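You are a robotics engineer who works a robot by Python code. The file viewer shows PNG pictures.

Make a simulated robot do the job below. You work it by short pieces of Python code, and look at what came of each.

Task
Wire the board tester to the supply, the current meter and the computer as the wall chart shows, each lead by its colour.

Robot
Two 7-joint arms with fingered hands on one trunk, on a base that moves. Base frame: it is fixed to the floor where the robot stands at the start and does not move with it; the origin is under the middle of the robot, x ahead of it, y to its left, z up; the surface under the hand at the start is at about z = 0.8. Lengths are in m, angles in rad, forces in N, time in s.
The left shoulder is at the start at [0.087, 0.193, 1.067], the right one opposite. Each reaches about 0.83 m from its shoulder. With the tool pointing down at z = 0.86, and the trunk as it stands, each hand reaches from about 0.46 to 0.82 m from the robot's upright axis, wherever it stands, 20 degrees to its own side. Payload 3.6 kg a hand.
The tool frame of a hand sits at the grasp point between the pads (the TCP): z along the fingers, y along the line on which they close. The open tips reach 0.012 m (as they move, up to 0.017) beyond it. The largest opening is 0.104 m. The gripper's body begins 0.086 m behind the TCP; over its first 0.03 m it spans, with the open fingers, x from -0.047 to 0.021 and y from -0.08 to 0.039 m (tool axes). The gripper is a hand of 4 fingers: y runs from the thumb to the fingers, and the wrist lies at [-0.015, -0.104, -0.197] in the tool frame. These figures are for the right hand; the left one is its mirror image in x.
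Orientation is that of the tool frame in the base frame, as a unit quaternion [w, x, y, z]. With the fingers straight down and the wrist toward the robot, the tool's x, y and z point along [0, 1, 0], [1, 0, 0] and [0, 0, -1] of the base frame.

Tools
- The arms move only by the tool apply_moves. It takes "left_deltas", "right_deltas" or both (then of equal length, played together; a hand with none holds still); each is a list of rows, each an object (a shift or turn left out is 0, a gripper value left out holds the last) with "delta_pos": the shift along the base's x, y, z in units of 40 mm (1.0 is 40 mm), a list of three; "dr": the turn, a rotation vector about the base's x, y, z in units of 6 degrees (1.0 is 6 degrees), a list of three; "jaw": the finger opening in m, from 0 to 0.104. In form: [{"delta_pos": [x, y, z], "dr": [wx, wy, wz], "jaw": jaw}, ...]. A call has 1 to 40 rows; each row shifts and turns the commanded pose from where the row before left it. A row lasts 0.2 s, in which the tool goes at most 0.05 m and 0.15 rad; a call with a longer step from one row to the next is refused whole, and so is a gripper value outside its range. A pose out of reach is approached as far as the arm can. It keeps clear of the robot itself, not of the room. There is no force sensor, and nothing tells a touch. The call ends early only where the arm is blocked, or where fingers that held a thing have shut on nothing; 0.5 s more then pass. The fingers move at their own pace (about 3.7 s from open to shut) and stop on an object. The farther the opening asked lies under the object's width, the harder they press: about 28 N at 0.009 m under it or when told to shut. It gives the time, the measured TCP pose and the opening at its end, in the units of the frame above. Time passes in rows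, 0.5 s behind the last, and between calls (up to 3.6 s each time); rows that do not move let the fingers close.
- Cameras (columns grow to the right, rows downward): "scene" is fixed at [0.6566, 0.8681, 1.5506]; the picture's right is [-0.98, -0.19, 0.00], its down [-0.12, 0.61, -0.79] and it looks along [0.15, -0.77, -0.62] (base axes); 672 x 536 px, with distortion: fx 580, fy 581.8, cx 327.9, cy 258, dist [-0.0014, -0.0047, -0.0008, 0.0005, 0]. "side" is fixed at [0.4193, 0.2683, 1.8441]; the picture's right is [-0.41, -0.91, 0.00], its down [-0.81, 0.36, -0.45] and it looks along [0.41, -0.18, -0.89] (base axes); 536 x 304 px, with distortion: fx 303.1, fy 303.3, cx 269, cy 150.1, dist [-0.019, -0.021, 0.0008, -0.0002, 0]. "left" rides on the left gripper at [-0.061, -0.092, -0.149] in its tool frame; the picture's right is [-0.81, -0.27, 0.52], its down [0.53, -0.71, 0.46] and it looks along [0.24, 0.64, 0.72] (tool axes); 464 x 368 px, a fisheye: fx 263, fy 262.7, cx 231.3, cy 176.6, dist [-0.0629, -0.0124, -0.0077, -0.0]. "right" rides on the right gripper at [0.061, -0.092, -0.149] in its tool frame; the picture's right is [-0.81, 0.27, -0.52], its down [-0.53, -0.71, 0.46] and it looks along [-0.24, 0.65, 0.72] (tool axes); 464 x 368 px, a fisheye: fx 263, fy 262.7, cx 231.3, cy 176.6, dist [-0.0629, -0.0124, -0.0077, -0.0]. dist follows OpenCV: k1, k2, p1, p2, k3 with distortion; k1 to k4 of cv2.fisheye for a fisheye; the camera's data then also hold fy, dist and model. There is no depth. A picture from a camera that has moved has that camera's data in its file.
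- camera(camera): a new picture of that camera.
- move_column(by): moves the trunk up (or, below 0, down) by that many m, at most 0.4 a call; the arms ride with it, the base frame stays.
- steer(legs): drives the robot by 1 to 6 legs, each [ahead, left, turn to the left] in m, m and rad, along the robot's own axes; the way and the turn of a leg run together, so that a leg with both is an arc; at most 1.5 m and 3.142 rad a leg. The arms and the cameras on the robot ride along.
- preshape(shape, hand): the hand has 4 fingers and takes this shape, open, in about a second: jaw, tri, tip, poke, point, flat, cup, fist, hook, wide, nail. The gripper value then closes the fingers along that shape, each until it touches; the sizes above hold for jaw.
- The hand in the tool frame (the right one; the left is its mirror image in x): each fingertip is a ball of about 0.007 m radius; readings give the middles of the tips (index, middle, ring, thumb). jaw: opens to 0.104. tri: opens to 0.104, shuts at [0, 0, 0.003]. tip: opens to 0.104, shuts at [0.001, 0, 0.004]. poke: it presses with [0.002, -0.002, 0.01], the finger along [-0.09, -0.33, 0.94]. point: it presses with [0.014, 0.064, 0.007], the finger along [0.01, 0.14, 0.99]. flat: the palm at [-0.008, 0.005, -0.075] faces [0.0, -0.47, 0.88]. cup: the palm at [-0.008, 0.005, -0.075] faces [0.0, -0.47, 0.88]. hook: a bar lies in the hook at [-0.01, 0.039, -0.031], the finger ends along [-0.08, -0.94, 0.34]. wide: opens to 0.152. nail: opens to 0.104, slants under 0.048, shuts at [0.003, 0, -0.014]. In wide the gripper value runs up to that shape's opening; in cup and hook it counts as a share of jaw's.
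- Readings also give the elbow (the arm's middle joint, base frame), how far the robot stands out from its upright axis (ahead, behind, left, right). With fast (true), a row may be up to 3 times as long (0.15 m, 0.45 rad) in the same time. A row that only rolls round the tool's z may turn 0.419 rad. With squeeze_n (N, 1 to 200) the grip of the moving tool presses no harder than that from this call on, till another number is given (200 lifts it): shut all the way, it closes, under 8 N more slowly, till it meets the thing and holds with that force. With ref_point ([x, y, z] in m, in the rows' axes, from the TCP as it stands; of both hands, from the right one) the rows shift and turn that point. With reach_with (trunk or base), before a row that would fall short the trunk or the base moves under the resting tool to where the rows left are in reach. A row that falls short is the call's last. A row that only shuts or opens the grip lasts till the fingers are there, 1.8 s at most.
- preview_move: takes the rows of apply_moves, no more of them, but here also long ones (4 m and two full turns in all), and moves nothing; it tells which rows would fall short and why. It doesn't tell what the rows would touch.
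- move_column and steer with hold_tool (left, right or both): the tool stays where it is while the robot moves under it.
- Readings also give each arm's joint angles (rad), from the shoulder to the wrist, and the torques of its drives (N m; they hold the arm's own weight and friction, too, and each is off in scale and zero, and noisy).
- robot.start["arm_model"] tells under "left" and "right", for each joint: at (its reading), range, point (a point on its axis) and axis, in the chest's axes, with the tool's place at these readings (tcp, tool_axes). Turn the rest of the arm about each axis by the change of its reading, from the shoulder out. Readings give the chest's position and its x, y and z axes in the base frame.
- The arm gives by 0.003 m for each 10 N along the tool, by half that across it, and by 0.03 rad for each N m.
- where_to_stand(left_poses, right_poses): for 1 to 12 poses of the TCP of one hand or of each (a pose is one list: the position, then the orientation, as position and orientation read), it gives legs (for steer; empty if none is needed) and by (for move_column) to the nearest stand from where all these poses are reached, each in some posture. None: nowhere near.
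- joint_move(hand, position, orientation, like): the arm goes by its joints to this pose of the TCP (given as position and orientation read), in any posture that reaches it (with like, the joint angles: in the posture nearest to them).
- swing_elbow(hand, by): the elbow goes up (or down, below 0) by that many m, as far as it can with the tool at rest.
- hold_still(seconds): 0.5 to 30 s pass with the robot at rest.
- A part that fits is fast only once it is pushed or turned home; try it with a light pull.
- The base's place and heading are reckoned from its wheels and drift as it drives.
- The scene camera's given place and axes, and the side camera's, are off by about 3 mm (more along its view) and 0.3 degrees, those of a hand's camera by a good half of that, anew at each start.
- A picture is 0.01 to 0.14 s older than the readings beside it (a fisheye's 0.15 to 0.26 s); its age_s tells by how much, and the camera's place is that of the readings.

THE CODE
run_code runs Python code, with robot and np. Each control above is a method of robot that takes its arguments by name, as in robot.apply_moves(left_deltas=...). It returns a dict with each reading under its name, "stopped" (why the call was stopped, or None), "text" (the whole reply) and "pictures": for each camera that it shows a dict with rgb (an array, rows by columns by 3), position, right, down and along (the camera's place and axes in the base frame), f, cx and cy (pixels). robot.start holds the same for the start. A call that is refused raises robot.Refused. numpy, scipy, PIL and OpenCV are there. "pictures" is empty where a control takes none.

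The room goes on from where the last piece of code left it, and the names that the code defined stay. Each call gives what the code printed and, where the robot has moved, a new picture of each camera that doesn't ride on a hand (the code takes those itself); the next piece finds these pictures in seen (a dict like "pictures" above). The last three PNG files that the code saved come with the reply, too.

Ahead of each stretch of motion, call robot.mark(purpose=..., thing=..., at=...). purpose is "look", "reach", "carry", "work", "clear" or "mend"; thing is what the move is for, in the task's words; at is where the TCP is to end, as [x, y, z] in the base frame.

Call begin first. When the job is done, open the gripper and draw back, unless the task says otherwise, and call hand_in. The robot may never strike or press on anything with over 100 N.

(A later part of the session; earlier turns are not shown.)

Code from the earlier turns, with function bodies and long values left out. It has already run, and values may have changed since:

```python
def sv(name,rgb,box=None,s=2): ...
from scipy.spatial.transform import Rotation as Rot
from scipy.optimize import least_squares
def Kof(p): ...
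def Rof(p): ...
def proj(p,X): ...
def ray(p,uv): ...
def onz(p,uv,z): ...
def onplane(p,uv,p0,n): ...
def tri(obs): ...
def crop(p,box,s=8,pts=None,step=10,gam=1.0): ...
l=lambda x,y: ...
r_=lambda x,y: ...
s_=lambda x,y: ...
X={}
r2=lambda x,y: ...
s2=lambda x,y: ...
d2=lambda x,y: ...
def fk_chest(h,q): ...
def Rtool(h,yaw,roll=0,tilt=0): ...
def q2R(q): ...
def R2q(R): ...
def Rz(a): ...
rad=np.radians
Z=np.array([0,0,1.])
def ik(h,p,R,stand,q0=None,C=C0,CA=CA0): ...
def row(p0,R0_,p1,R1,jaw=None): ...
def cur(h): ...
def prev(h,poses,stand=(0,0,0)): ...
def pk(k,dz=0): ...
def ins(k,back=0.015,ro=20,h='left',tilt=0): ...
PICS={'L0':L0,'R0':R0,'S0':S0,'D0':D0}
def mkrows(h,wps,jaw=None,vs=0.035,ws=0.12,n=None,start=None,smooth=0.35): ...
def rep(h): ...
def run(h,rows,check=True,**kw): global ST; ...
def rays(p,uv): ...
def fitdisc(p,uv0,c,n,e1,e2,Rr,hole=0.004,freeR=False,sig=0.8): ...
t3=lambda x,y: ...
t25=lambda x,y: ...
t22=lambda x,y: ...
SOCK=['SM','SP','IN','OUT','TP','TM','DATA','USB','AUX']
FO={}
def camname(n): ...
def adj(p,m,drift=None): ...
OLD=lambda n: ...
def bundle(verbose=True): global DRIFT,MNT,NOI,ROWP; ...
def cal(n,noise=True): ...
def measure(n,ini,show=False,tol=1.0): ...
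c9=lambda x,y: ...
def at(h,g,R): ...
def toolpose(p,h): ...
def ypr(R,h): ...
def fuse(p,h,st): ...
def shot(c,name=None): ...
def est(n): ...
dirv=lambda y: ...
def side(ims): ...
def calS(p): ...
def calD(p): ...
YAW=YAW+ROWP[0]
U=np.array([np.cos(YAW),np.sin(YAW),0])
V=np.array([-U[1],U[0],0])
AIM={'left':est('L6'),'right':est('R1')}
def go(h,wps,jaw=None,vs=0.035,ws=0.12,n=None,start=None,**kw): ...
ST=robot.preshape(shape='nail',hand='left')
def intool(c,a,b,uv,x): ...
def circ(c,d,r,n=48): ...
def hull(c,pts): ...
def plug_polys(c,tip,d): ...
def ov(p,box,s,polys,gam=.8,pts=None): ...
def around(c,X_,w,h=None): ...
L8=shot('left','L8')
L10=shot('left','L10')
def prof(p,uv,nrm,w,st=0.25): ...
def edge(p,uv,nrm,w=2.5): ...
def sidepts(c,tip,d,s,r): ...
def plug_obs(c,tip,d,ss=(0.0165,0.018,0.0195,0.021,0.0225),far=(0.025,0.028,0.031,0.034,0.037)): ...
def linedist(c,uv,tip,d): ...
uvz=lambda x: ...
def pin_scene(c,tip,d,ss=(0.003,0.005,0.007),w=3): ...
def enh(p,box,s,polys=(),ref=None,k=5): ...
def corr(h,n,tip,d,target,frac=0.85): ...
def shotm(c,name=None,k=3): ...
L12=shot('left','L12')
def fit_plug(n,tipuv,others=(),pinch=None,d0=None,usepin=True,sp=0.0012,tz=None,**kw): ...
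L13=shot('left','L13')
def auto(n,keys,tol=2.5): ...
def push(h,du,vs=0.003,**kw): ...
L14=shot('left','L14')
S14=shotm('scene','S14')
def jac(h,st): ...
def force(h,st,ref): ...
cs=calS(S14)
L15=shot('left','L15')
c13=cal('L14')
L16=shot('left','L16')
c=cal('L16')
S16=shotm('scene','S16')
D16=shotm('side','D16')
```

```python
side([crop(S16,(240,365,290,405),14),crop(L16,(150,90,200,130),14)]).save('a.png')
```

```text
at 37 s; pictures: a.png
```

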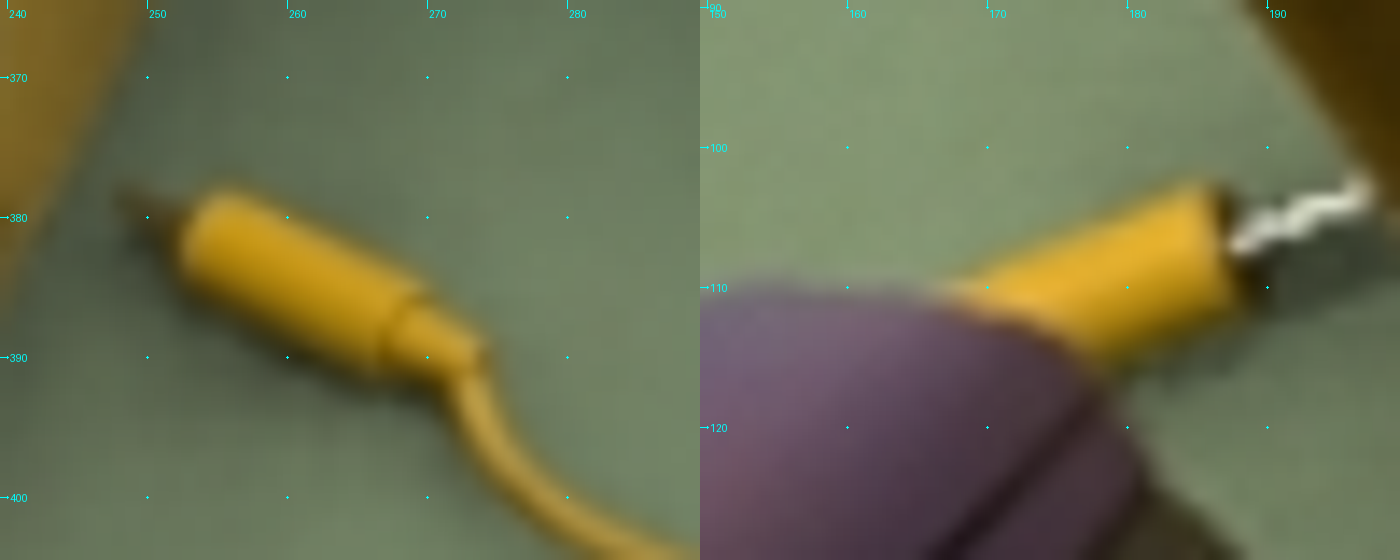

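```python
ZP=0.8057; cs=calS(S16); c=cal('L16')
fr=onz(cs,np.array([254,381.5]),ZP); re=onz(cs,np.array([273.8,390.6]),ZP); fl=onz(c,np.array([188,107.]),ZP); tl=onz(c,np.array([197.8,103]),ZP)
print(fr,re,fl,tl,np.linalg.norm(fr-re)); yw=np.degrees(np.arctan2(*(fr-re)[1::-1])); print(yw,np.degrees(np.arctan2(*(tl-fl)[1::-1])))
g=(fr+fl)/2-0.019*dirv(yw); print(g,X['OUT']@U-g@U)
RP=Rtool('left',rad(yw+3),0,rad(7)); p,_=at('left',g,RP)
for nm,pt,r in [('PIP',[-0.009,0.052,-0.04],.009),('MCP',[-0.012,0.025,-0.072],.013),('thumbIP',[-0.003,-0.043,-0.027],.012)]:
    print(nm,X['OUT']@U-(p+RP@pt)@U-r)
```

```text
[0.9035 0.2791 0.8057] [0.8667 0.2908 0.8057] [0.903  0.278  0.8057] [0.915  0.2741 0.8057] 0.038571619109997984
-17.755136081542894 -18.15531008496025
[0.8852 0.2843 0.8057] 0.0395526023060222
PIP 0.01893464882451213
MCP 0.0202844591709941
thumbIP 0.03586898787380212
at 37 s; pictures: none, as the robot has not moved
```

```python
TILT=rad(7)
RP=Rtool('left',rad(-17.5),0,TILT); g[2]=0.8037
robot.mark(purpose='clear',thing='yellow plug in board tester PLUS',at=(AIM['left'][0]+0.002*U).tolist())
go('left',[(AIM['left'][0]+0.002*U,AIM['left'][1])],jaw=0.022,n=1)
robot.mark(purpose='reach',thing='yellow lead, second plug',at=at('left',g,RP)[0].tolist())
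p,R=AIM['left']
go('left',[(p-0.012*U+0.03*Z,R),at('left',g+0.055*Z-0.01*U-0.03*V,RP),at('left',g+0.022*Z,RP)],vs=0.025)
L17=shot('left','L17'); S17=shotm('scene','S17')
sv('a.png',L17['rgb'],None,2.5); cs=calS(S17)
ov(cs,around(cs,X['TP']-0.02*U,25),14,plug_polys(cs,X['TP']+0.014*U,U)).save('b.png')
```

```text
left t 37.7 p [0.8907 0.1124 0.832 ] yaw -5.39 pitch 8.56 roll 8.12 w 0.0095 stopped None
  tips [[-0.0046, 0.0106, -0.014], [0.0076, -0.0034, -0.0584], [0.025, -0.0036, -0.0666], [-0.0006, -0.0136, -0.0165]]
  q [2.292, 0.311, -1.85, 1.422, 1.361, -1.733, 2.688] tau [16.12, 0.52, 4.99, -0.62, -0.33, -0.51, -0.05] elbow [0.7033, 0.2885, 1.098] chest [0.3578, 0.0542, 1.0782]
  aim [0.8918 0.1138 0.8297] [-5.48  8.82  7.98]
left t 40.4 p [0.8838 0.2811 0.811 ] yaw -17.27 pitch 6.65 roll 0.27 w 0.0228 stopped None
  tips [[-0.0031, 0.0186, -0.0141], [0.0086, -0.0043, -0.048], [0.0247, -0.0075, -0.055], [-0.0021, -0.0196, -0.0148]]
  q [2.347, 0.737, -2.011, 1.735, 1.121, -1.62, 2.424] tau [15.55, -0.22, 6.22, -0.55, -0.63, -0.45, -0.01] elbow [0.652, 0.415, 1.0998] chest [0.359, 0.0541, 1.0776]
  aim [0.8842 0.2846 0.8113] [-17.5   7.   -0. ]
at 40 s; pictures: scene, side, a.png, b.png
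```

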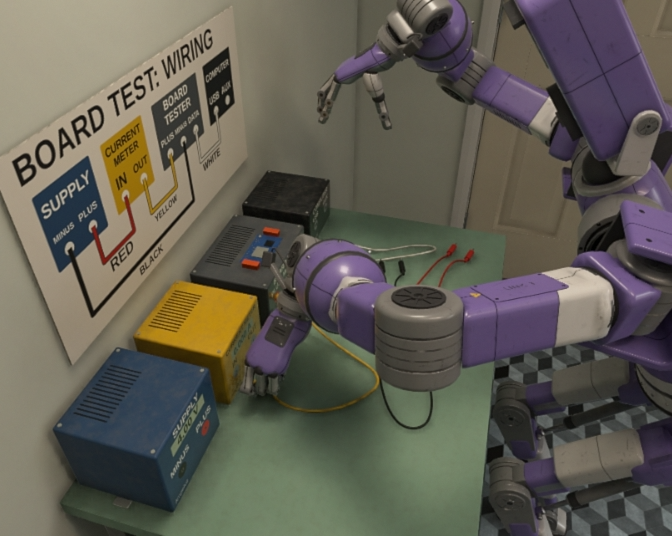

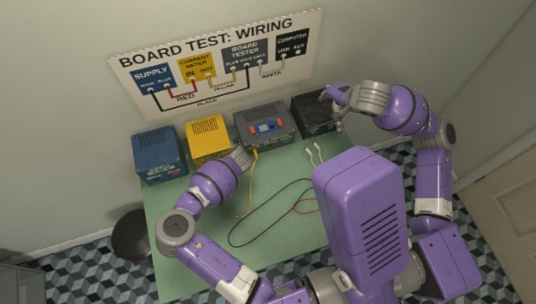

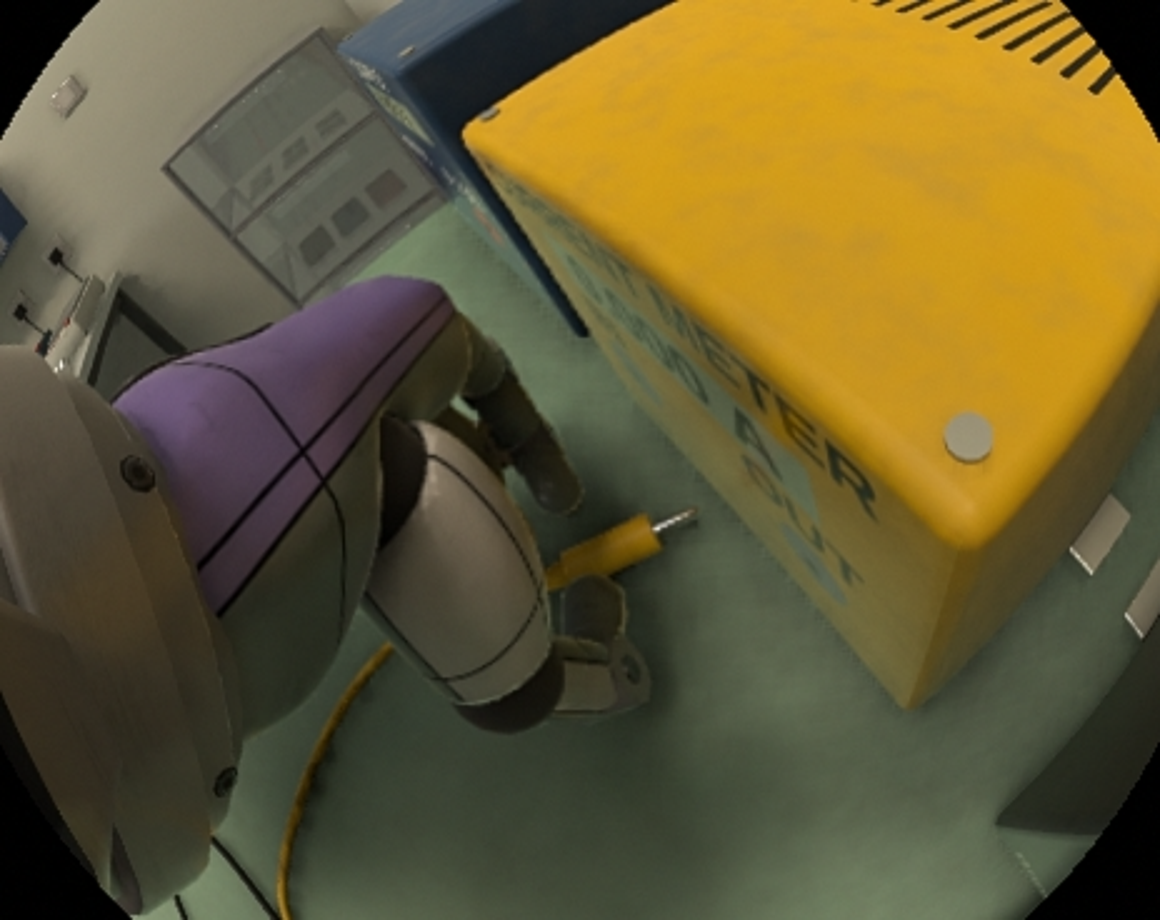

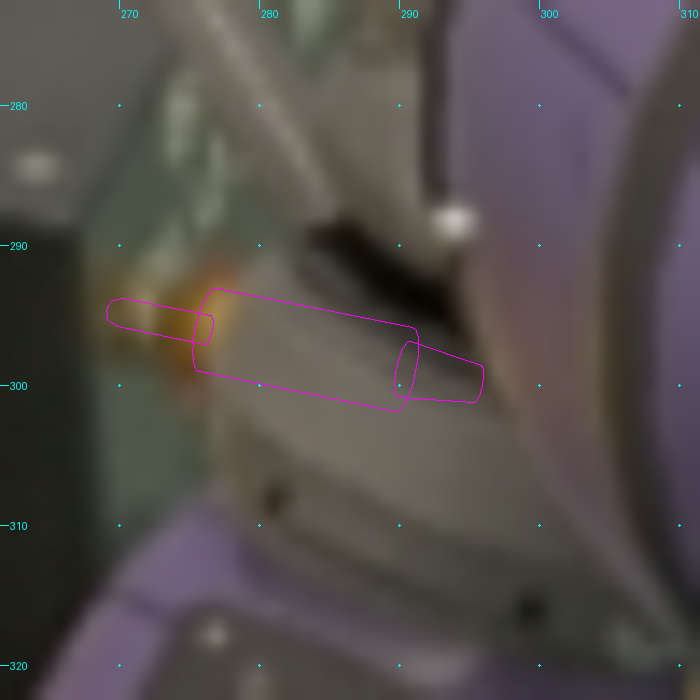

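```python
R17=shotm('right','R17'); D17=shotm('side','D17')
auto('R17',['TM','DATA','USB','t_scr1','t_scr2','c_scr1','b1'])
measure('L17',{'m_scr':t25(968,437),'m_scr2':t25(489,115),'s_scr':t25(406,51),'OUT':t25(812,562)},True,tol=2)
def locate(n):
    ks=list(FO[n])
    def f(x):
        c=adj(PICS[n],MNT[camname(n)]+x*1e-3); XX=np.array([X[k] for k in ks]); sg=np.hypot(.2,263*0.0002/np.linalg.norm(XX-c['position'],axis=1))
        e=(proj(c,XX)-np.array([FO[n][k] for k in ks]))/sg[:,None]
        return np.r_[e.ravel(),x/np.array([.5]*3+[1.2]*3)]
    so=least_squares(f,np.zeros(6),loss='soft_l1',f_scale=2); NOI[n]=so.x*1e-3
    print(n,'noise',so.x.round(2),'res sig',(so.fun[:-6]).round(1),'pose',est(n)[0])
locate('L17')
c=cal('L17'); t1=onz(c,t25(698,511),ZP); r1=onz(c,t25(566,568),ZP); d1=(t1-r1)/np.linalg.norm(t1-r1); print(t1,r1,np.linalg.norm(t1-r1),np.degrees(np.arctan2(d1[1],d1[0])))
cr=cal('R17'); cd=calD(D17)
side([ov(cr,around(cr,X['TP']-0.015*U,22),14,plug_polys(cr,X['TP']+0.014*U,U)),ov(c,(210,190,290,240),10,plug_polys(c,t1,d1))]).save('a.png')
```

```text
R17 noise [ 0.1   0.09  0.23 -0.14  0.62 -0.54] res px [ 0.18  0.06  0.06  0.08 -0.01  0.01  0.03  0.08 -0.06 -0.03 -0.04 -0.11 -0.08 -0.05] pose [ 0.8052 -0.1005  1.0987]
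L17 m_scr [ 0.39 -0.27] 0.047
L17 m_scr2 [-4.57 -3.  ] 0.137
L17 s_scr [ 0.02 -0.15] 0.03
L17 OUT [-0.    0.66] 0.018
L17 noise [-0.2   0.62 -3.19  0.54 -0.15  0.44] res sig [-0.5  0.7  0.1 -1.1 -0.4 -0.7  0.5  1.1] pose [0.8828 0.2792 0.8128]
[0.9158 0.2733 0.8057] [0.8765 0.289  0.8057] 0.04230269356427432 -21.828125254965514
at 40 s; pictures: a.png
```

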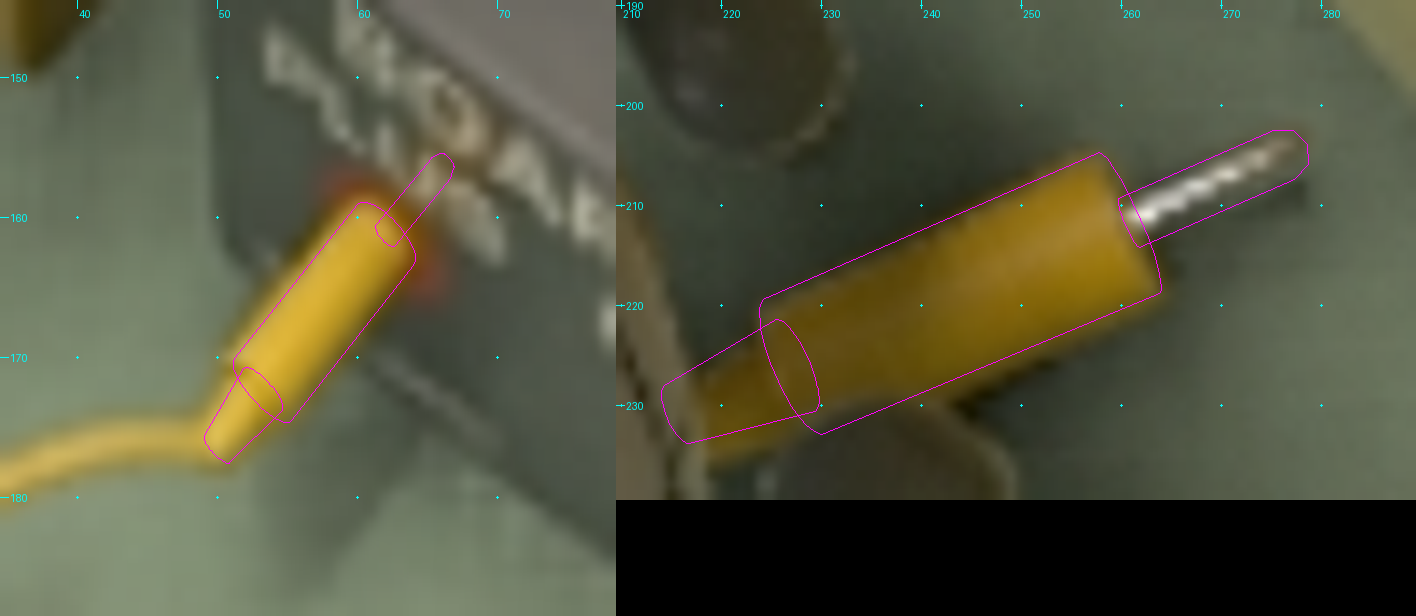

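```python
p=robot.camera(camera='left'); print(p['text'][:300]); p=p['pictures']['left']; print(toolpose(p,'left')[0],np.abs(p['rgb'].astype(float)-L17['rgb']).mean())
p['st']=L17['st']; PICS['L18']=L18=p
measure('L18',{'m_scr':t25(968,437),'s_scr':t25(406,51),'OUT':t25(812,562)},True,tol=12)
side([crop(L17,(300,140,420,260),6),crop(L18,(300,140,420,260),6)]).save('a.png')
print(X['m_scr'],X['m_scr2'],X['s_scr'],X['t_scr1'],X['t_scr2'],X['t_scr3'],X['c_scr1'])
```

```text
taken
[0.883  0.2819 0.8102] 8.486407187031483
L18 m_scr [ 0.39 -0.21] 0.052
L18 s_scr [ 0.11 -0.21] 0.032
L18 OUT [0.05 0.72] 0.02
[0.9247 0.1965 0.9139] [0.9362 0.3196 0.9138] [0.9408 0.37   0.9293] [0.9196 0.1408 0.8945] [ 0.903  -0.0418  0.8939] [1.0525 0.1283 0.8944] [ 0.8983 -0.0927  0.894 ]
at 40 s; pictures: a.png
```

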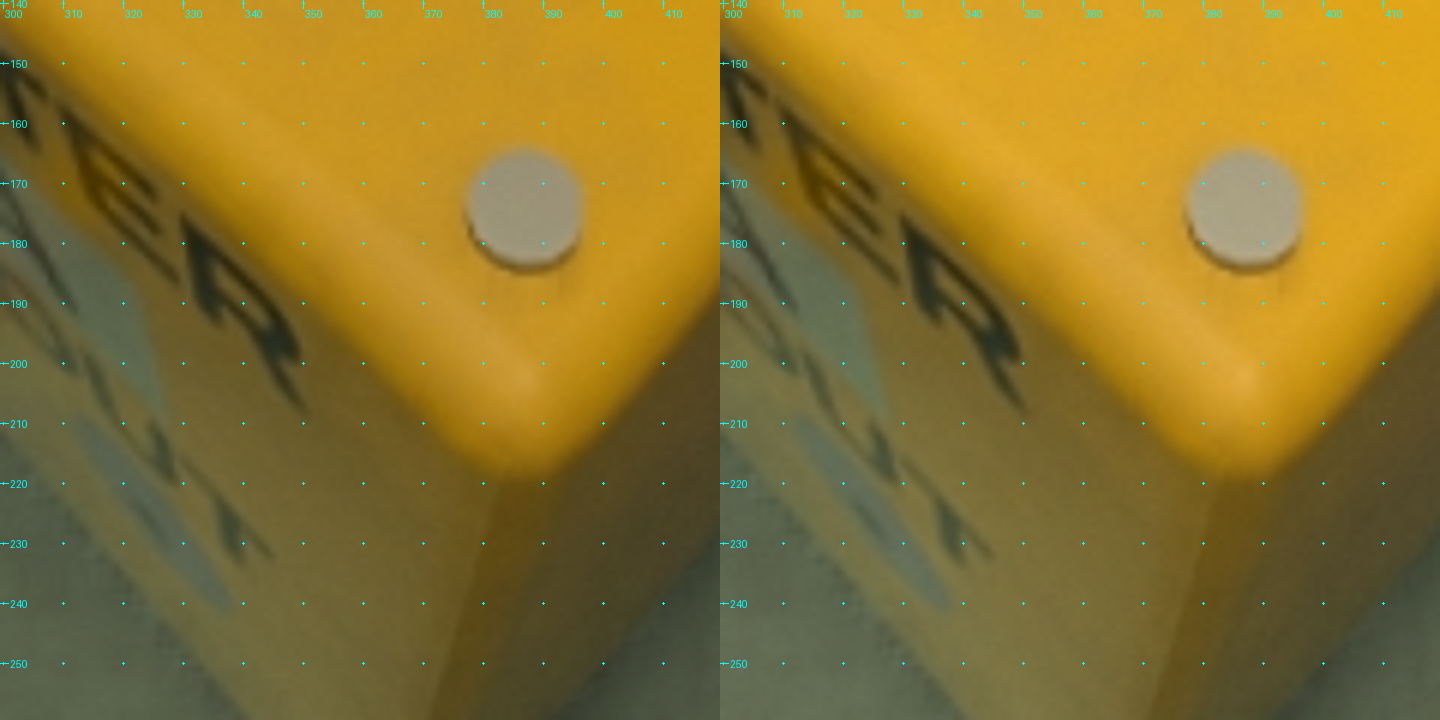

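```python
del FO['L18']; del FO['L17']['m_scr2']
c=cal('L17',False)
print({k:(proj(c,X[k])[0]-u).round(2) for k,u in FO['L17'].items()})
def rings(c): return [proj(c,circ(X[k],U,0.0106)) for k in SOCK]+[proj(c,circ(X[k],Z,0.0025)) for k in X if 'scr' in k]
side([ov(c,(145,5,215,65),10,rings(c)),ov(c,(300,150,410,250),6,rings(c))]).save('a.png')
bundle()
```

```text
{'m_scr': array([6.26, 3.28]), 's_scr': array([-1.44, -1.94]), 'OUT': array([1.94, 2.8 ])}
left [-0.93  0.62  1.43  1.12  1.06 -0.61] [0.45 0.53 0.63 1.   1.16 1.24]
right [ 0.24 -0.78 -2.1   2.67  1.08 -0.04] [0.92 0.89 0.97 1.76 1.79 1.43]
scene [ 0.78 -1.77  2.29  0.22 -2.25  3.44] [2.07 1.89 1.75 2.01 2.31 2.49]
side [-0.28  0.35  0.74 -2.69  0.69 -1.84] [2.72 2.71 2.35 2.71 2.7  2.79]
drift [ 4.7068 -1.1088  1.1519] row [0.9063 6.7662 1.9437]
L0 [ 0.25  0.17  0.   -0.69  0.94  0.1 ] rms 0.09 {}
R0 [-0.01 -0.31  0.05  0.66  0.32  0.61] rms 0.15 {'m_scr': [0.09, 0.59]}
S0 [ 0.02 -0.05  0.04  0.01 -0.09  0.14] rms 0.12 {}
D0 [-0.01  0.01  0.01 -0.11  0.03 -0.07] rms 0.16 {}
L1 [-0.43  0.36 -1.2  -0.19  0.78 -0.63] rms 0.11 {}
R1 [-0.04  0.14 -0.33 -0.1  -0.55 -0.32] rms 0.13 {}
L2 [ 0.17  0.06  0.34 -0.01 -0.45 -0.09] rms 0.16 {}
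L3 [-0.04  0.33  0.01 -0.55 -0.31  0.98] rms 0.08 {}
L4 [-0.13 -0.47  0.08  1.12  0.29 -0.25] rms 0.16 {}
L6 [ 0.17  0.07  0.65 -0.03  0.13  0.42] rms 0.18 {'m_scr2': [-0.03, 0.61]}
L7 [-0.47 -1.01 -0.02  1.26  0.19 -1.05] rms 0.13 {}
L11 [ 0.12  0.22  1.16 -0.37 -0.83 -0.53] rms 0.11 {}
L12 [-0.22 -0.41  0.67 -0.2  -0.26 -0.51] rms 0.11 {}
L13 [-0.43  0.66  0.14 -0.46 -0.66  0.23] rms 0.09 {}
L14 [ 0.1   0.1  -0.32  0.15  0.02  0.11] rms 0.05 {}
L15 [ 0.23 -0.17  0.21  0.05 -0.05  0.44] rms 0.08 {}
L16 [ 0.7  -0.25  0.23  0.12  0.54  0.57] rms 0.07 {}
R17 [ 0.07  0.08  0.15 -0.13  0.4  -0.29] rms 0.06 {}
L17 [-0.14  0.42 -1.86 -0.01 -0.17  0.12] rms 0.36 {'s_scr': [-0.34, -0.79]}
SM [0.9419 0.4735 0.8441] u 0.8942 v 0.5583 [0.56 0.52 0.86]
SP [0.9357 0.4033 0.8439] u 0.8945 v 0.4878 [0.42 0.37 0.83]
IN [0.9255 0.2939 0.8438] u 0.8944 v 0.3780 [0.33 0.28 0.81]
OUT [0.919  0.2243 0.8439] u 0.8944 v 0.3081 [0.29 0.27 0.8 ]
TP [0.9086 0.1119 0.844 ] u 0.8944 v 0.1952 [0.33 0.34 0.81]
TM [0.903  0.05   0.8437] u 0.8945 v 0.1331 [0.4  0.41 0.82]
DATA [ 0.8973 -0.0119  0.8442] u 0.8946 v 0.0709 [0.47 0.49 0.83]
USB [ 0.8873 -0.1241  0.844 ] u 0.8949 v -0.0418 [0.65 0.69 0.85]
AUX [ 0.8808 -0.1943  0.8439] u 0.8950 v -0.1123 [0.76 0.88 0.86]
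at 40 s; pictures: a.png
```

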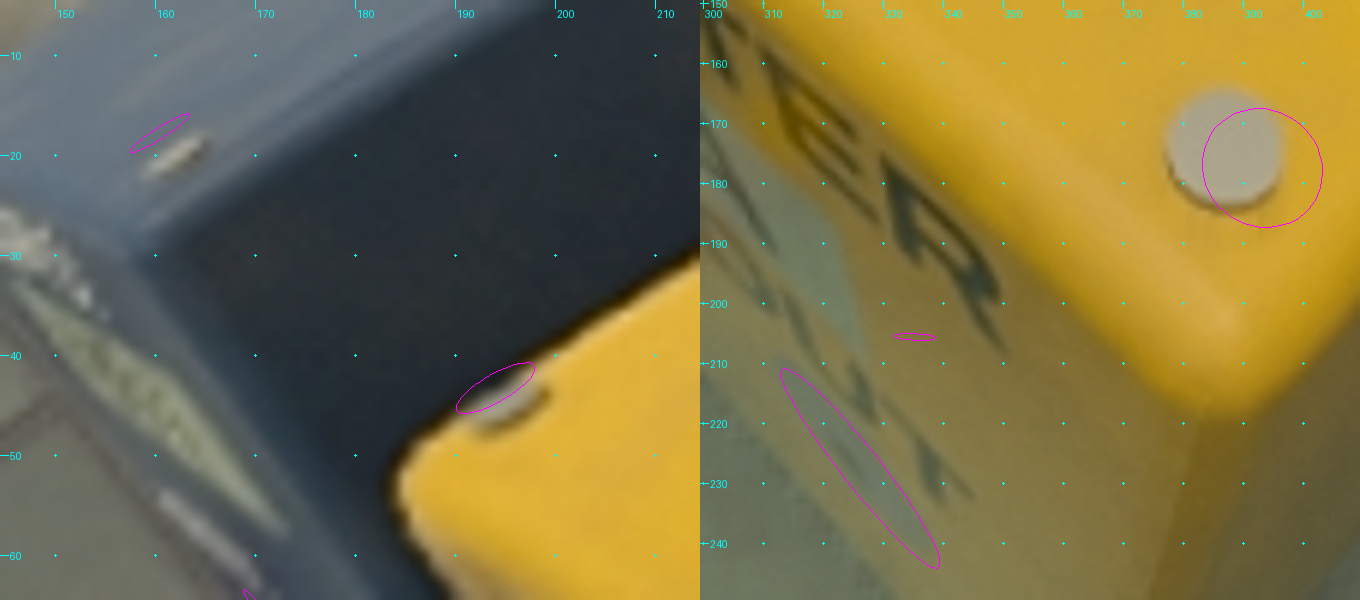

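```python
SIGN=np.array([1.0]*3+[1.8]*3)
def bundle(verbose=True):
    global MNT,DRIFT,NOI,ROWP
    names=[n for n in FO if FO[n] and n not in SKIP]; keys=sorted({k for n in names for k in FO[n]}); keys=[k for k in keys if sum(k in FO[n] for n in names)>1]
    cams=['left','right','scene','side']
    def unpack(x):
        M={c:x[6*i:6*i+6]*1e-3 for i,c in enumerate(cams)}; dr=x[24:27]*1e-3; rw=x[27:30]*1e-3; o=30
        N={n:x[o+6*i:o+6*i+6]*1e-3 for i,n in enumerate(names)}; o+=6*len(names)
        XX={k:X[k]+x[o+3*i:o+3*i+3]*1e-3 for i,k in enumerate(keys)}
        return M,dr,rw,N,XX
    def f(x):
        M,dr,rw,N,XX=unpack(x); res=[]; D={}
        for n in names:
            p=adj(PICS[n],M[camname(n)]+N[n],dr if OLD(n) else None); ks=[k for k in FO[n] if k in XX]; Q=np.array([XX[k] for k in ks])
            e=proj(p,Q)-np.array([FO[n][k] for k in ks]); D[n]=(ks,e)
            w=np.array([0.15 if k in SOCK else 0.3 for k in ks])*(1.5 if n[0] in 'D' else 1); w=np.hypot(w,263*0.0001/np.linalg.norm(Q-p['position'],axis=1))
            e=(e/w[:,None]).ravel(); res.append(np.sign(e)*np.sqrt(8*(np.sqrt(1+e**2/4)-1)))
            res.append(N[n]/(SIGN*1e-3))
        for c in cams: res.append(M[c]/(np.array([1.5,1.5,2,3,3,3])*1e-3*(1 if c in('left','right') else 2)))
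        res.append(dr/np.array([.005,.005,.01]))
        u=Rz(rw[0])@U
        for k in SOCK:
            if k in XX: res.append([(XX[k]@u-0.888-rw[1])/0.0003,(XX[k][2]-0.842-rw[2])/0.00015])
        return np.concatenate(res),D
    x0=np.zeros(30+6*len(names)+3*len(keys)); x0[:24]=np.concatenate([MNT[c] for c in cams])*1e3; x0[24:27]=DRIFT*1e3; x0[27:30]=ROWP*1e3
    for i,n in enumerate(names): x0[30+6*i:36+6*i]=NOI.get(n,np.zeros(6))*1e3
    so=least_squares(lambda x:f(x)[0],x0,max_nfev=7)
    old={n:MNT[camname(n)]+NOI[n] for n in NOI}
    MNT,DRIFT,ROWP,N,XX=unpack(so.x); D=f(so.x)[1]; X.update(XX); NOI={n:old[n]-MNT[camname(n)] for n in old}; NOI.update(N)
    if verbose:
        for i,c in enumerate(cams): print(c,(MNT[c]*1e3).round(2))
        print('drift',DRIFT*1e3,'row',ROWP*1e3)
        for n in names: print(n,(NOI[n]*1e3).round(1),'rms',np.sqrt(np.mean(D[n][1]**2)).round(2),{k:v.round(1) for k,v in zip(*D[n]) if max(abs(v))>.5})
        for k in SOCK: print(k,X[k],uvz(X[k]))
SKIP={'L13','L15','L16'}
def locate(n):
    ks=list(FO[n])
    def f(x):
        c=adj(PICS[n],MNT[camname(n)]+x*1e-3); XX=np.array([X[k] for k in ks]); sg=np.hypot(.2,263*0.0002/np.linalg.norm(XX-c['position'],axis=1))
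        e=(proj(c,XX)-np.array([FO[n][k] for k in ks]))/sg[:,None]
        return np.r_[e.ravel(),x/SIGN]
    so=least_squares(f,np.zeros(6),loss='soft_l1',f_scale=2); NOI[n]=so.x*1e-3
    print(n,'noise',so.x.round(2),'res sig',(so.fun[:-6]).round(1),'pose',est(n)[0])
def measure(n,ini,show=False,tol=1.0):
    p=PICS[n]; FO.setdefault(n,{})
    for k,uv in ini.items():
        try:
            if k in SOCK: u,Rr,e=fitdisc(p,uv,X[k],U,V,Z,0.0106,0.003 if p['model']=='fisheye' else 0)
            else: u,Rr,e=fitdisc(p,uv,X[k],Z,U,V,0.0025,0)
        except Exception as ex: print(n,k,'fail',ex); continue
        if show: print(n,k,(u-uv).round(2),round(e,3))
        FO[n][k]=u if np.linalg.norm(u-uv)<tol else uv
def auto(n,keys,like=None,tol=3):
    if like: NOI[n]=NOI[like].copy()
    for it in range(2):
        c=cal(n); ini={k:proj(c,X[k])[0] for k in keys}; FO[n]={}; measure(n,ini,False,tol=99)
        for k in list(FO[n]):
            if np.linalg.norm(FO[n][k]-ini[k])>(tol if it else 8): print('drop',k,FO[n][k]-ini[k]); del FO[n][k]
        locate(n)
FO['L17']['m_scr2']=np.array([195.2,45.2])
bundle(); print(X['pY2'])
ZP=X['pY2'][2]
c=cal('L17'); t1=onz(c,np.array([278.7,203.9]),ZP); r1=onz(c,np.array([226.3,227.3]),ZP); d1=(t1-r1)/np.linalg.norm(t1-r1); yw=np.degrees(np.arctan2(d1[1],d1[0])); print(t1,yw,est('L17')[0])
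AIM['left']=est('L17')
RP=Rtool('left',rad(yw+1),0,TILT); g=t1-0.033*d1+0.0005*RP[:,1]; g[2]=ZP-0.002
go('left',[at('left',g,RP)],vs=0.009)
run('left',[{'jaw':0.0}],check=False,squeeze_n=5)
L19=shot('left','L19'); crop(L19,(195,160,290,270),8,gam=.7).save('a.png')
```

```text
left [-0.65  0.77  1.35  1.44  0.4  -0.34]
right [ 0.35 -0.72 -1.66  2.05  0.8   0.23]
scene [ 0.17 -1.7   1.54 -0.01 -1.93  3.48]
side [-0.26  0.24  0.35 -2.46  0.58 -1.4 ]
drift [ 4.3344 -1.4027  1.4493] row [0.6543 6.8246 1.5132]
L0 [ 0.4  0.2  0.  -0.7  0.8 -0.1] rms 0.09 {}
R0 [ 0.  -0.6 -0.   0.8  0.3  0.7] rms 0.15 {'m_scr': array([0.1, 0.6])}
S0 [ 0.  -0.2  0.1 -0.  -0.2  0.3] rms 0.1 {}
D0 [-0.   0.   0.  -0.2  0.1 -0.1] rms 0.16 {}
L1 [-0.5  0.4 -1.6 -0.2  0.7 -0.8] rms 0.09 {}
R1 [ 0.   0.2 -0.6  0.  -0.4 -0.3] rms 0.12 {}
L2 [ 0.3  0.   0.5 -0.1 -0.6 -0.2] rms 0.13 {}
L3 [-0.1  0.4  0.1 -0.6 -0.5  1. ] rms 0.08 {}
L4 [-0.3 -0.4  0.3  1.2  0.4 -0.3] rms 0.15 {}
L6 [ 0.2  0.3  0.7  0.1 -0.1  0.4] rms 0.18 {'m_scr2': array([-0.1,  0.6])}
L7 [-0.5 -1.1  0.1  0.7  0.5 -1. ] rms 0.12 {}
L11 [ 0.3  0.3  1.4 -0.3 -0.8 -0.3] rms 0.13 {}
L12 [ 0.  -0.4  1.1 -0.3 -0.3  0. ] rms 0.07 {}
L14 [ 0.3  0.2 -0.   0.1 -0.2  0.9] rms 0.08 {}
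R17 [ 0.1  0.1  0.2 -0.1  0.4 -0.3] rms 0.06 {}
L17 [-0.4  0.4 -2.4  0.6  0.3  0.4] rms 0.15 {}
SM [0.9421 0.4735 0.8436] [0.8945 0.5584 0.8436]
SP [0.9358 0.4035 0.8435] [0.8946 0.488  0.8435]
IN [0.9256 0.2939 0.8435] [0.8946 0.378  0.8435]
OUT [0.9192 0.2242 0.8435] [0.8946 0.308  0.8435]
TP [0.9088 0.1117 0.8435] [0.8946 0.195  0.8435]
TM [0.9031 0.0499 0.8434] [0.8946 0.1329 0.8434]
DATA [ 0.8975 -0.0121  0.8436] [0.8948 0.0707 0.8436]
USB [ 0.8873 -0.1244  0.8435] [ 0.8949 -0.0421  0.8435]
AUX [ 0.8808 -0.1947  0.8435] [ 0.895  -0.1126  0.8435]
[0.8172 0.2543 0.8051]
[0.9156 0.2736 0.8051] -20.988875715175308 [0.8829 0.28   0.8124]
left t 41.5 p [0.8847 0.2882 0.7918] yaw -19.86 pitch 7.20 roll -0.10 w 0.0236 stopped None
  tips [[-0.0031, 0.0186, -0.0141], [0.0086, -0.0043, -0.048], [0.0247, -0.0075, -0.055], [-0.0022, -0.0186, -0.0167]]
  q [2.311, 0.757, -2.026, 1.74, 1.058, -1.569, 2.407] tau [10.48, -0.5, 3.88, -0.33, -0.03, -0.1, -0.12] elbow [0.652, 0.4196, 1.0891] chest [0.3566, 0.0532, 1.0782]
  aim [0.884  0.2863 0.7887] [-19.99   7.    -0.  ]
left t 43.2 p [0.8847 0.2888 0.7919] yaw -19.86 pitch 7.18 roll -0.21 w 0.0099 stopped None
  tips [[-0.0044, 0.0093, -0.0154], [0.0091, -0.0034, -0.0527], [0.0251, -0.0075, -0.0595], [-0.003, -0.0128, -0.0162]]
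  q [2.309, 0.759, -2.026, 1.74, 1.054, -1.569, 2.407] tau [11.41, -0.73, 4.26, -0.22, 0.35, 0.03, -0.19] elbow [0.648, 0.4183, 1.0867] chest [0.357, 0.0534, 1.0781]
at 43 s; pictures: scene, side, a.png
```

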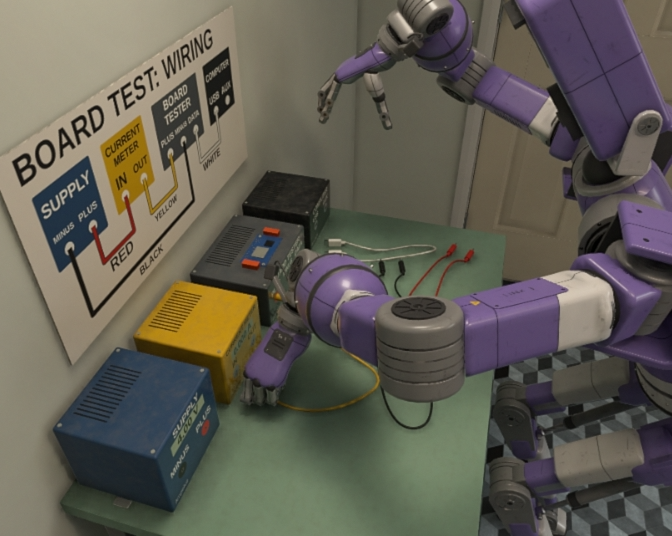

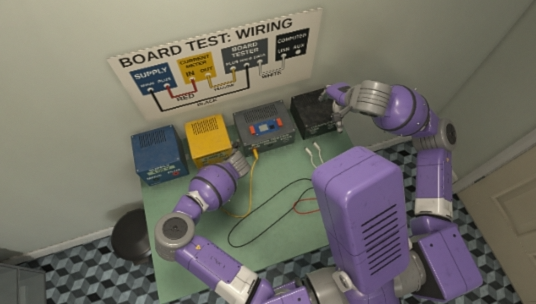

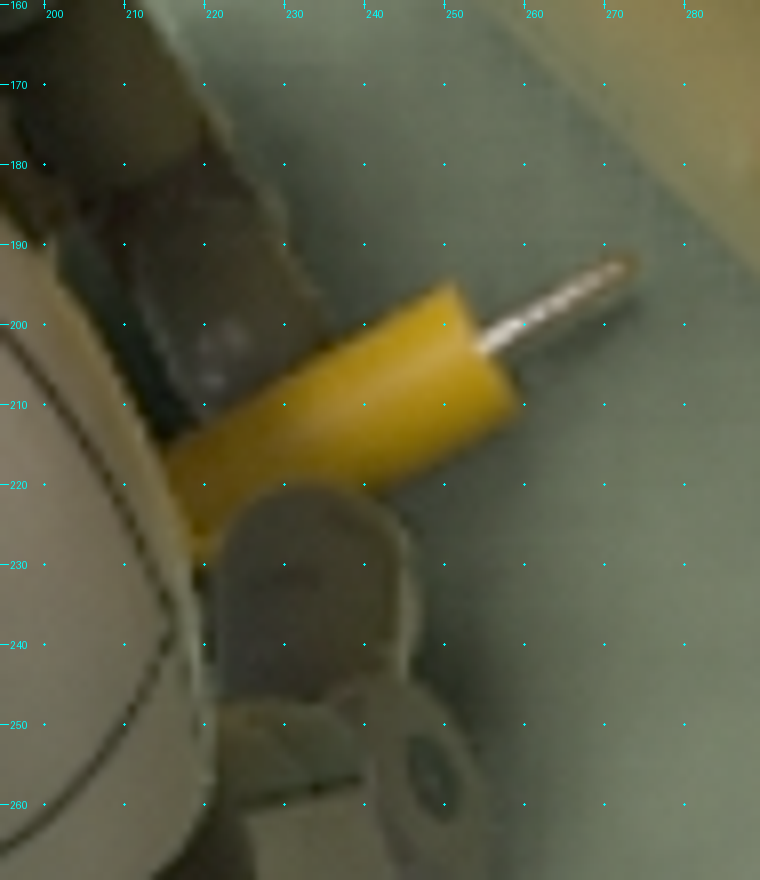

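```python
RI=Rtool('left',YAW-rad(1.5),rad(6),rad(9.5))
robot.mark(purpose='carry',thing='yellow lead, second plug to current meter OUT',at=at('left',X['OUT']-0.047*U,RI)[0].tolist())
go('left',[at('left',g+0.016*Z-0.002*U,RP)],n=2,squeeze_n=15)
if ST['left_grip_width']>0.005:
    go('left',[at('left',g+0.036*Z-0.008*U-0.015*V,RP),at('left',X['OUT']-0.047*U,RI)],vs=0.015,ws=0.06)
L20=shot('left','L20'); S20=shotm('scene','S20',5); R20=shotm('right','R20')
sv('a.png',L20['rgb'],None,2.5); cs=calS(S20)
side([crop(L20,(210,170,300,240),9,gam=.7),crop(S20,around(cs,X['OUT']-0.012*U,14),22,gam=.7)]).save('b.png')
```

```text
left t 44.1 p [0.8838 0.2886 0.8055] yaw -19.86 pitch 6.96 roll -0.17 w 0.0062 stopped None
  tips [[-0.0058, 0.0095, -0.013], [0.0087, -0.0019, -0.0579], [0.0246, -0.0046, -0.0647], [-0.0022, -0.0114, -0.0166]]
  q [2.332, 0.768, -2.011, 1.759, 1.072, -1.595, 2.393] tau [14.85, -0.87, 6.31, -1.09, -0.54, -0.48, -0.09] elbow [0.6499, 0.423, 1.0953] chest [0.3589, 0.0535, 1.0782]
  aim [0.8821 0.2864 0.8047] [-19.99   7.    -0.  ]
left t 46.1 p [0.8735 0.2308 0.8269] yaw -5.99 pitch 9.38 roll 5.61 w 0.0061 stopped None
  tips [[-0.0039, 0.0083, -0.0141], [0.0096, -0.0017, -0.0591], [0.0245, -0.004, -0.066], [-0.0024, -0.0128, -0.0156]]
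  q [2.327, 0.649, -1.908, 1.712, 1.251, -1.71, 2.651] tau [15.65, -0.64, 6.77, -1.06, -0.41, -0.6, -0.02] elbow [0.6659, 0.3938, 1.0989] chest [0.3589, 0.0533, 1.0785]
  aim [0.8719 0.2271 0.8291] [-5.79  9.45  6.08]
at 46 s; pictures: scene, side, a.png, b.png
```

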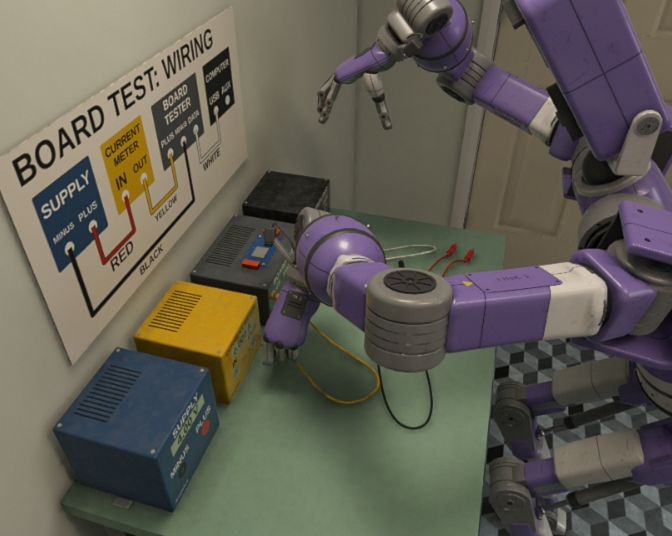

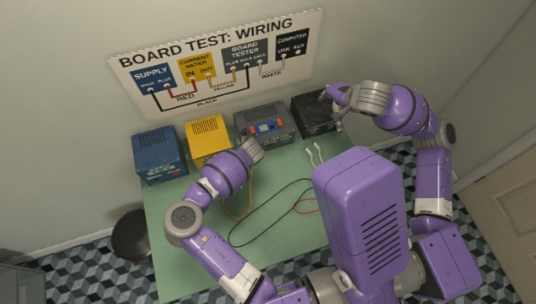

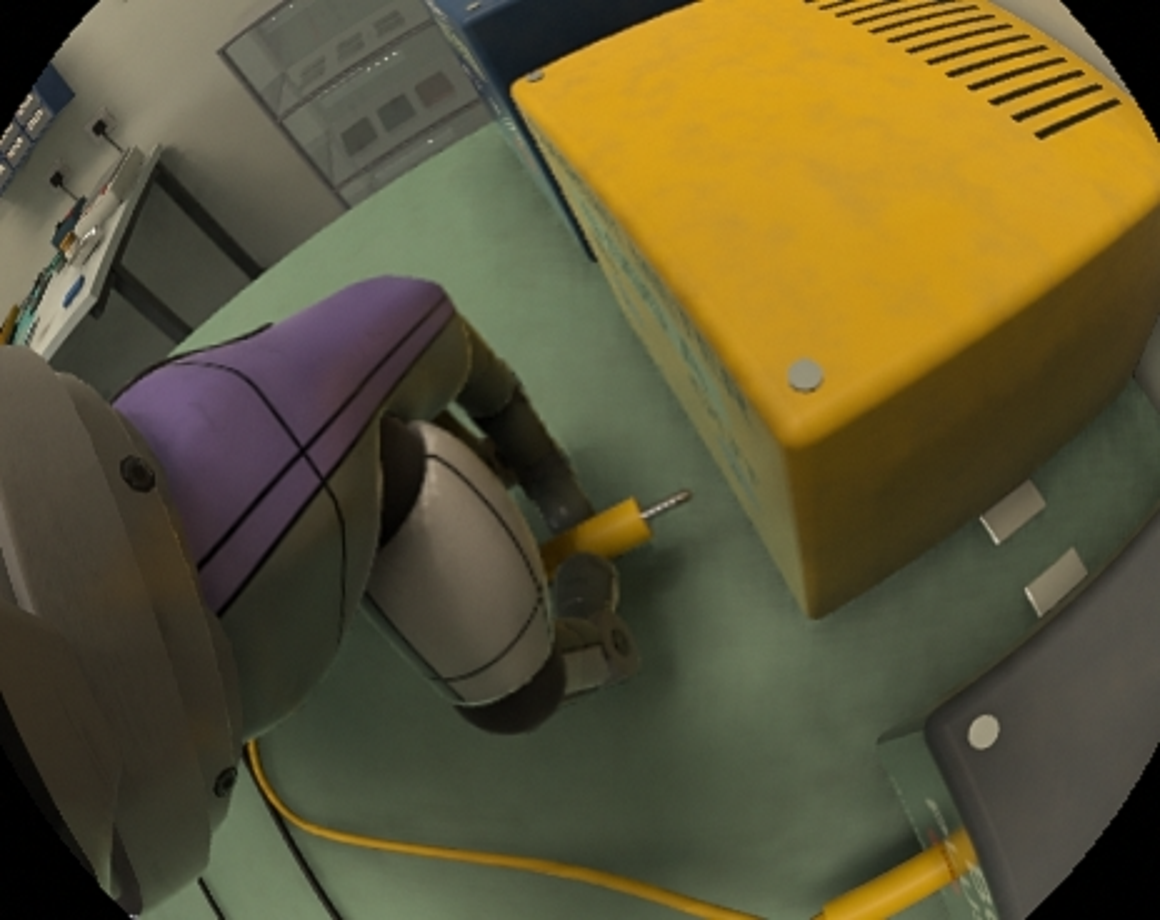

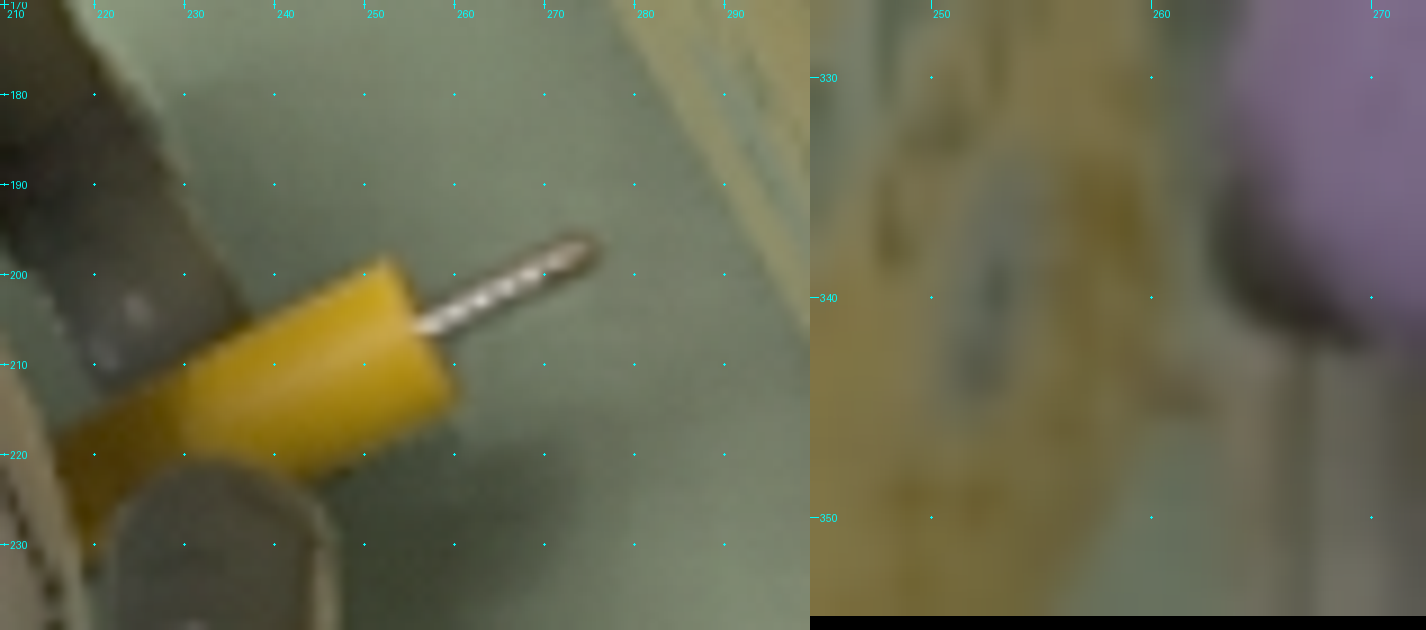

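```python
measure('L20',{'m_scr':t25(805,376),'m_scr2':t25(535,76),'t_scr1':t25(983,732),'s_scr':t25(475,6)},True,tol=1.2)
locate('L20')
o=[(cs,np.array([261,344.4]),'axis')]
tip,d,pts=fit_plug('L20',(276.0,196.8),o); print(uvz(tip-X['OUT']))
c=cal('L20')
side([ov(c,(210,170,310,240),8,plug_polys(c,tip,d)+rings(c)[3:4],pts=pts),enh(cs,around(cs,tip,10),30,plug_polys(cs,tip,d),ref=S16,k=6)]).save('a.png')
```

```text
L20 m_scr [ 0.02 -0.64] 0.043
L20 m_scr2 [-0.39 -0.1 ] 0.186
L20 t_scr1 [ 0.4 -0. ] 0.043
L20 s_scr [-0.67 -0.32] 0.034
L20 noise [-1.34  0.03  1.08  3.57  0.6  15.3 ] res sig [-1.   0.4  1.9 -0.  -1.1  0.2  0.  -1.8] pose [0.8727 0.2332 0.8269]
plug yaw-YAW 0.35 pitch -3.48 r 5.51 tip in tool [-0.0357 -0.0012 -0.0074] axis-pinch in tool [ 0.0001 -0.0007  0.0004] len 0.0334
  res [ 0.  -0.4  0.2  0.2  0.3 -0.1 -0.1  0.5 -0.  -0.1  0.2 -0.2 -0.6  0.2 -0.5  0.5 -0.1 -0.5 -0.4 -0.6 -0.5 -1.3 -0.   0.3 -0.6  0.  -0. ]
[-0.013   0.0033 -0.0037]
at 46 s; pictures: a.png
```

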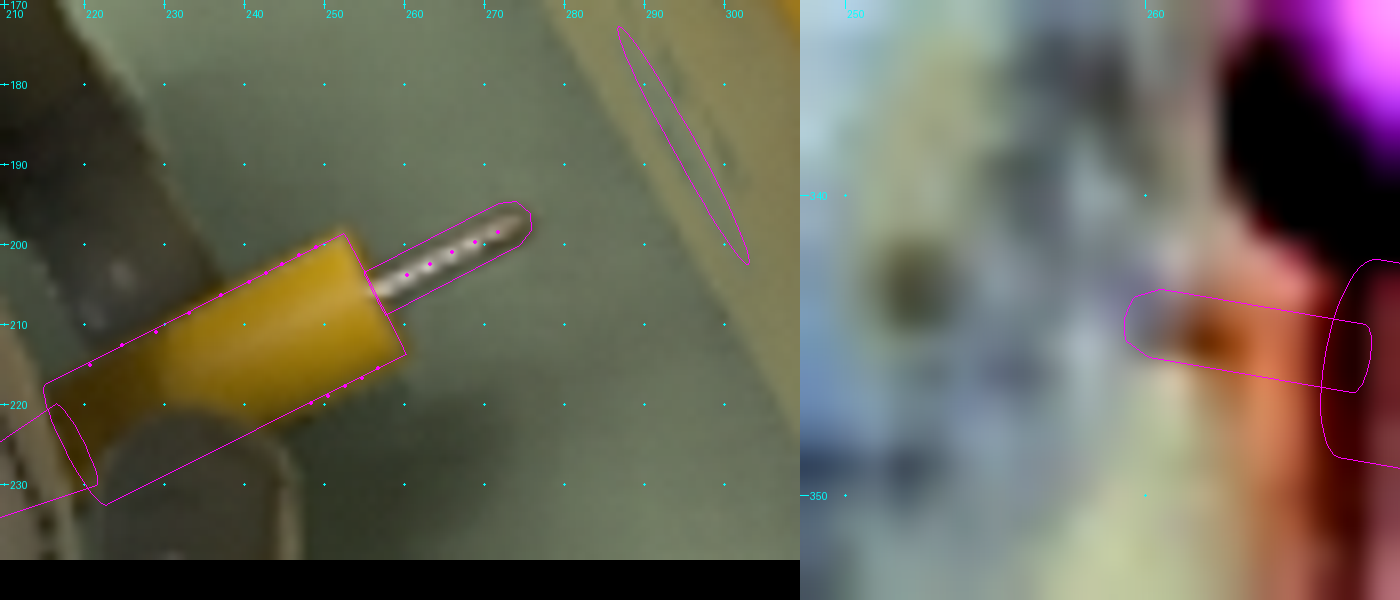

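```python
def fresh(h,n):
    p=robot.camera(camera=h)['pictures'][h]; p['st']={k:v for k,v in ST.items() if k not in('pictures','text','arm_model')}; PICS[n]=p
    a,b=toolpose(p,h); print(n,a,ypr(b,h)); return p
L21=fresh('left','L21'); a,b=toolpose(L20,'left'); print(a,ypr(b,'left'))
measure('L21',FO['L20'],True,tol=6)
c=cal('L21',False); print({k:(proj(c,X[k])[0]-u).round(2) for k,u in FO['L21'].items()})
ov(c,(170,0,464,368),3.6,rings(c)+plug_polys(c,X['TP']+0.014*U,U)).save('a.png')
print(ST['robot x, y, heading'])
```

```text
L21 [0.8743 0.2319 0.8272] [-5.98  9.33  5.67]
[0.8739 0.2313 0.827 ] [-5.98  9.35  5.64]
L21 m_scr [-0.02  0.01] 0.044
L21 m_scr2 [-0.1   0.07] 0.192
L21 t_scr1 [ 0.01 -0.01] 0.045
L21 s_scr [0.   0.01] 0.035
{'m_scr': array([-4.56,  2.92]), 'm_scr2': array([1.09, 0.21]), 't_scr1': array([-6.81,  3.57]), 's_scr': array([ 1.15, -0.78])}
[0.2839, 0.0603, -0.083]
at 46 s; pictures: a.png
```

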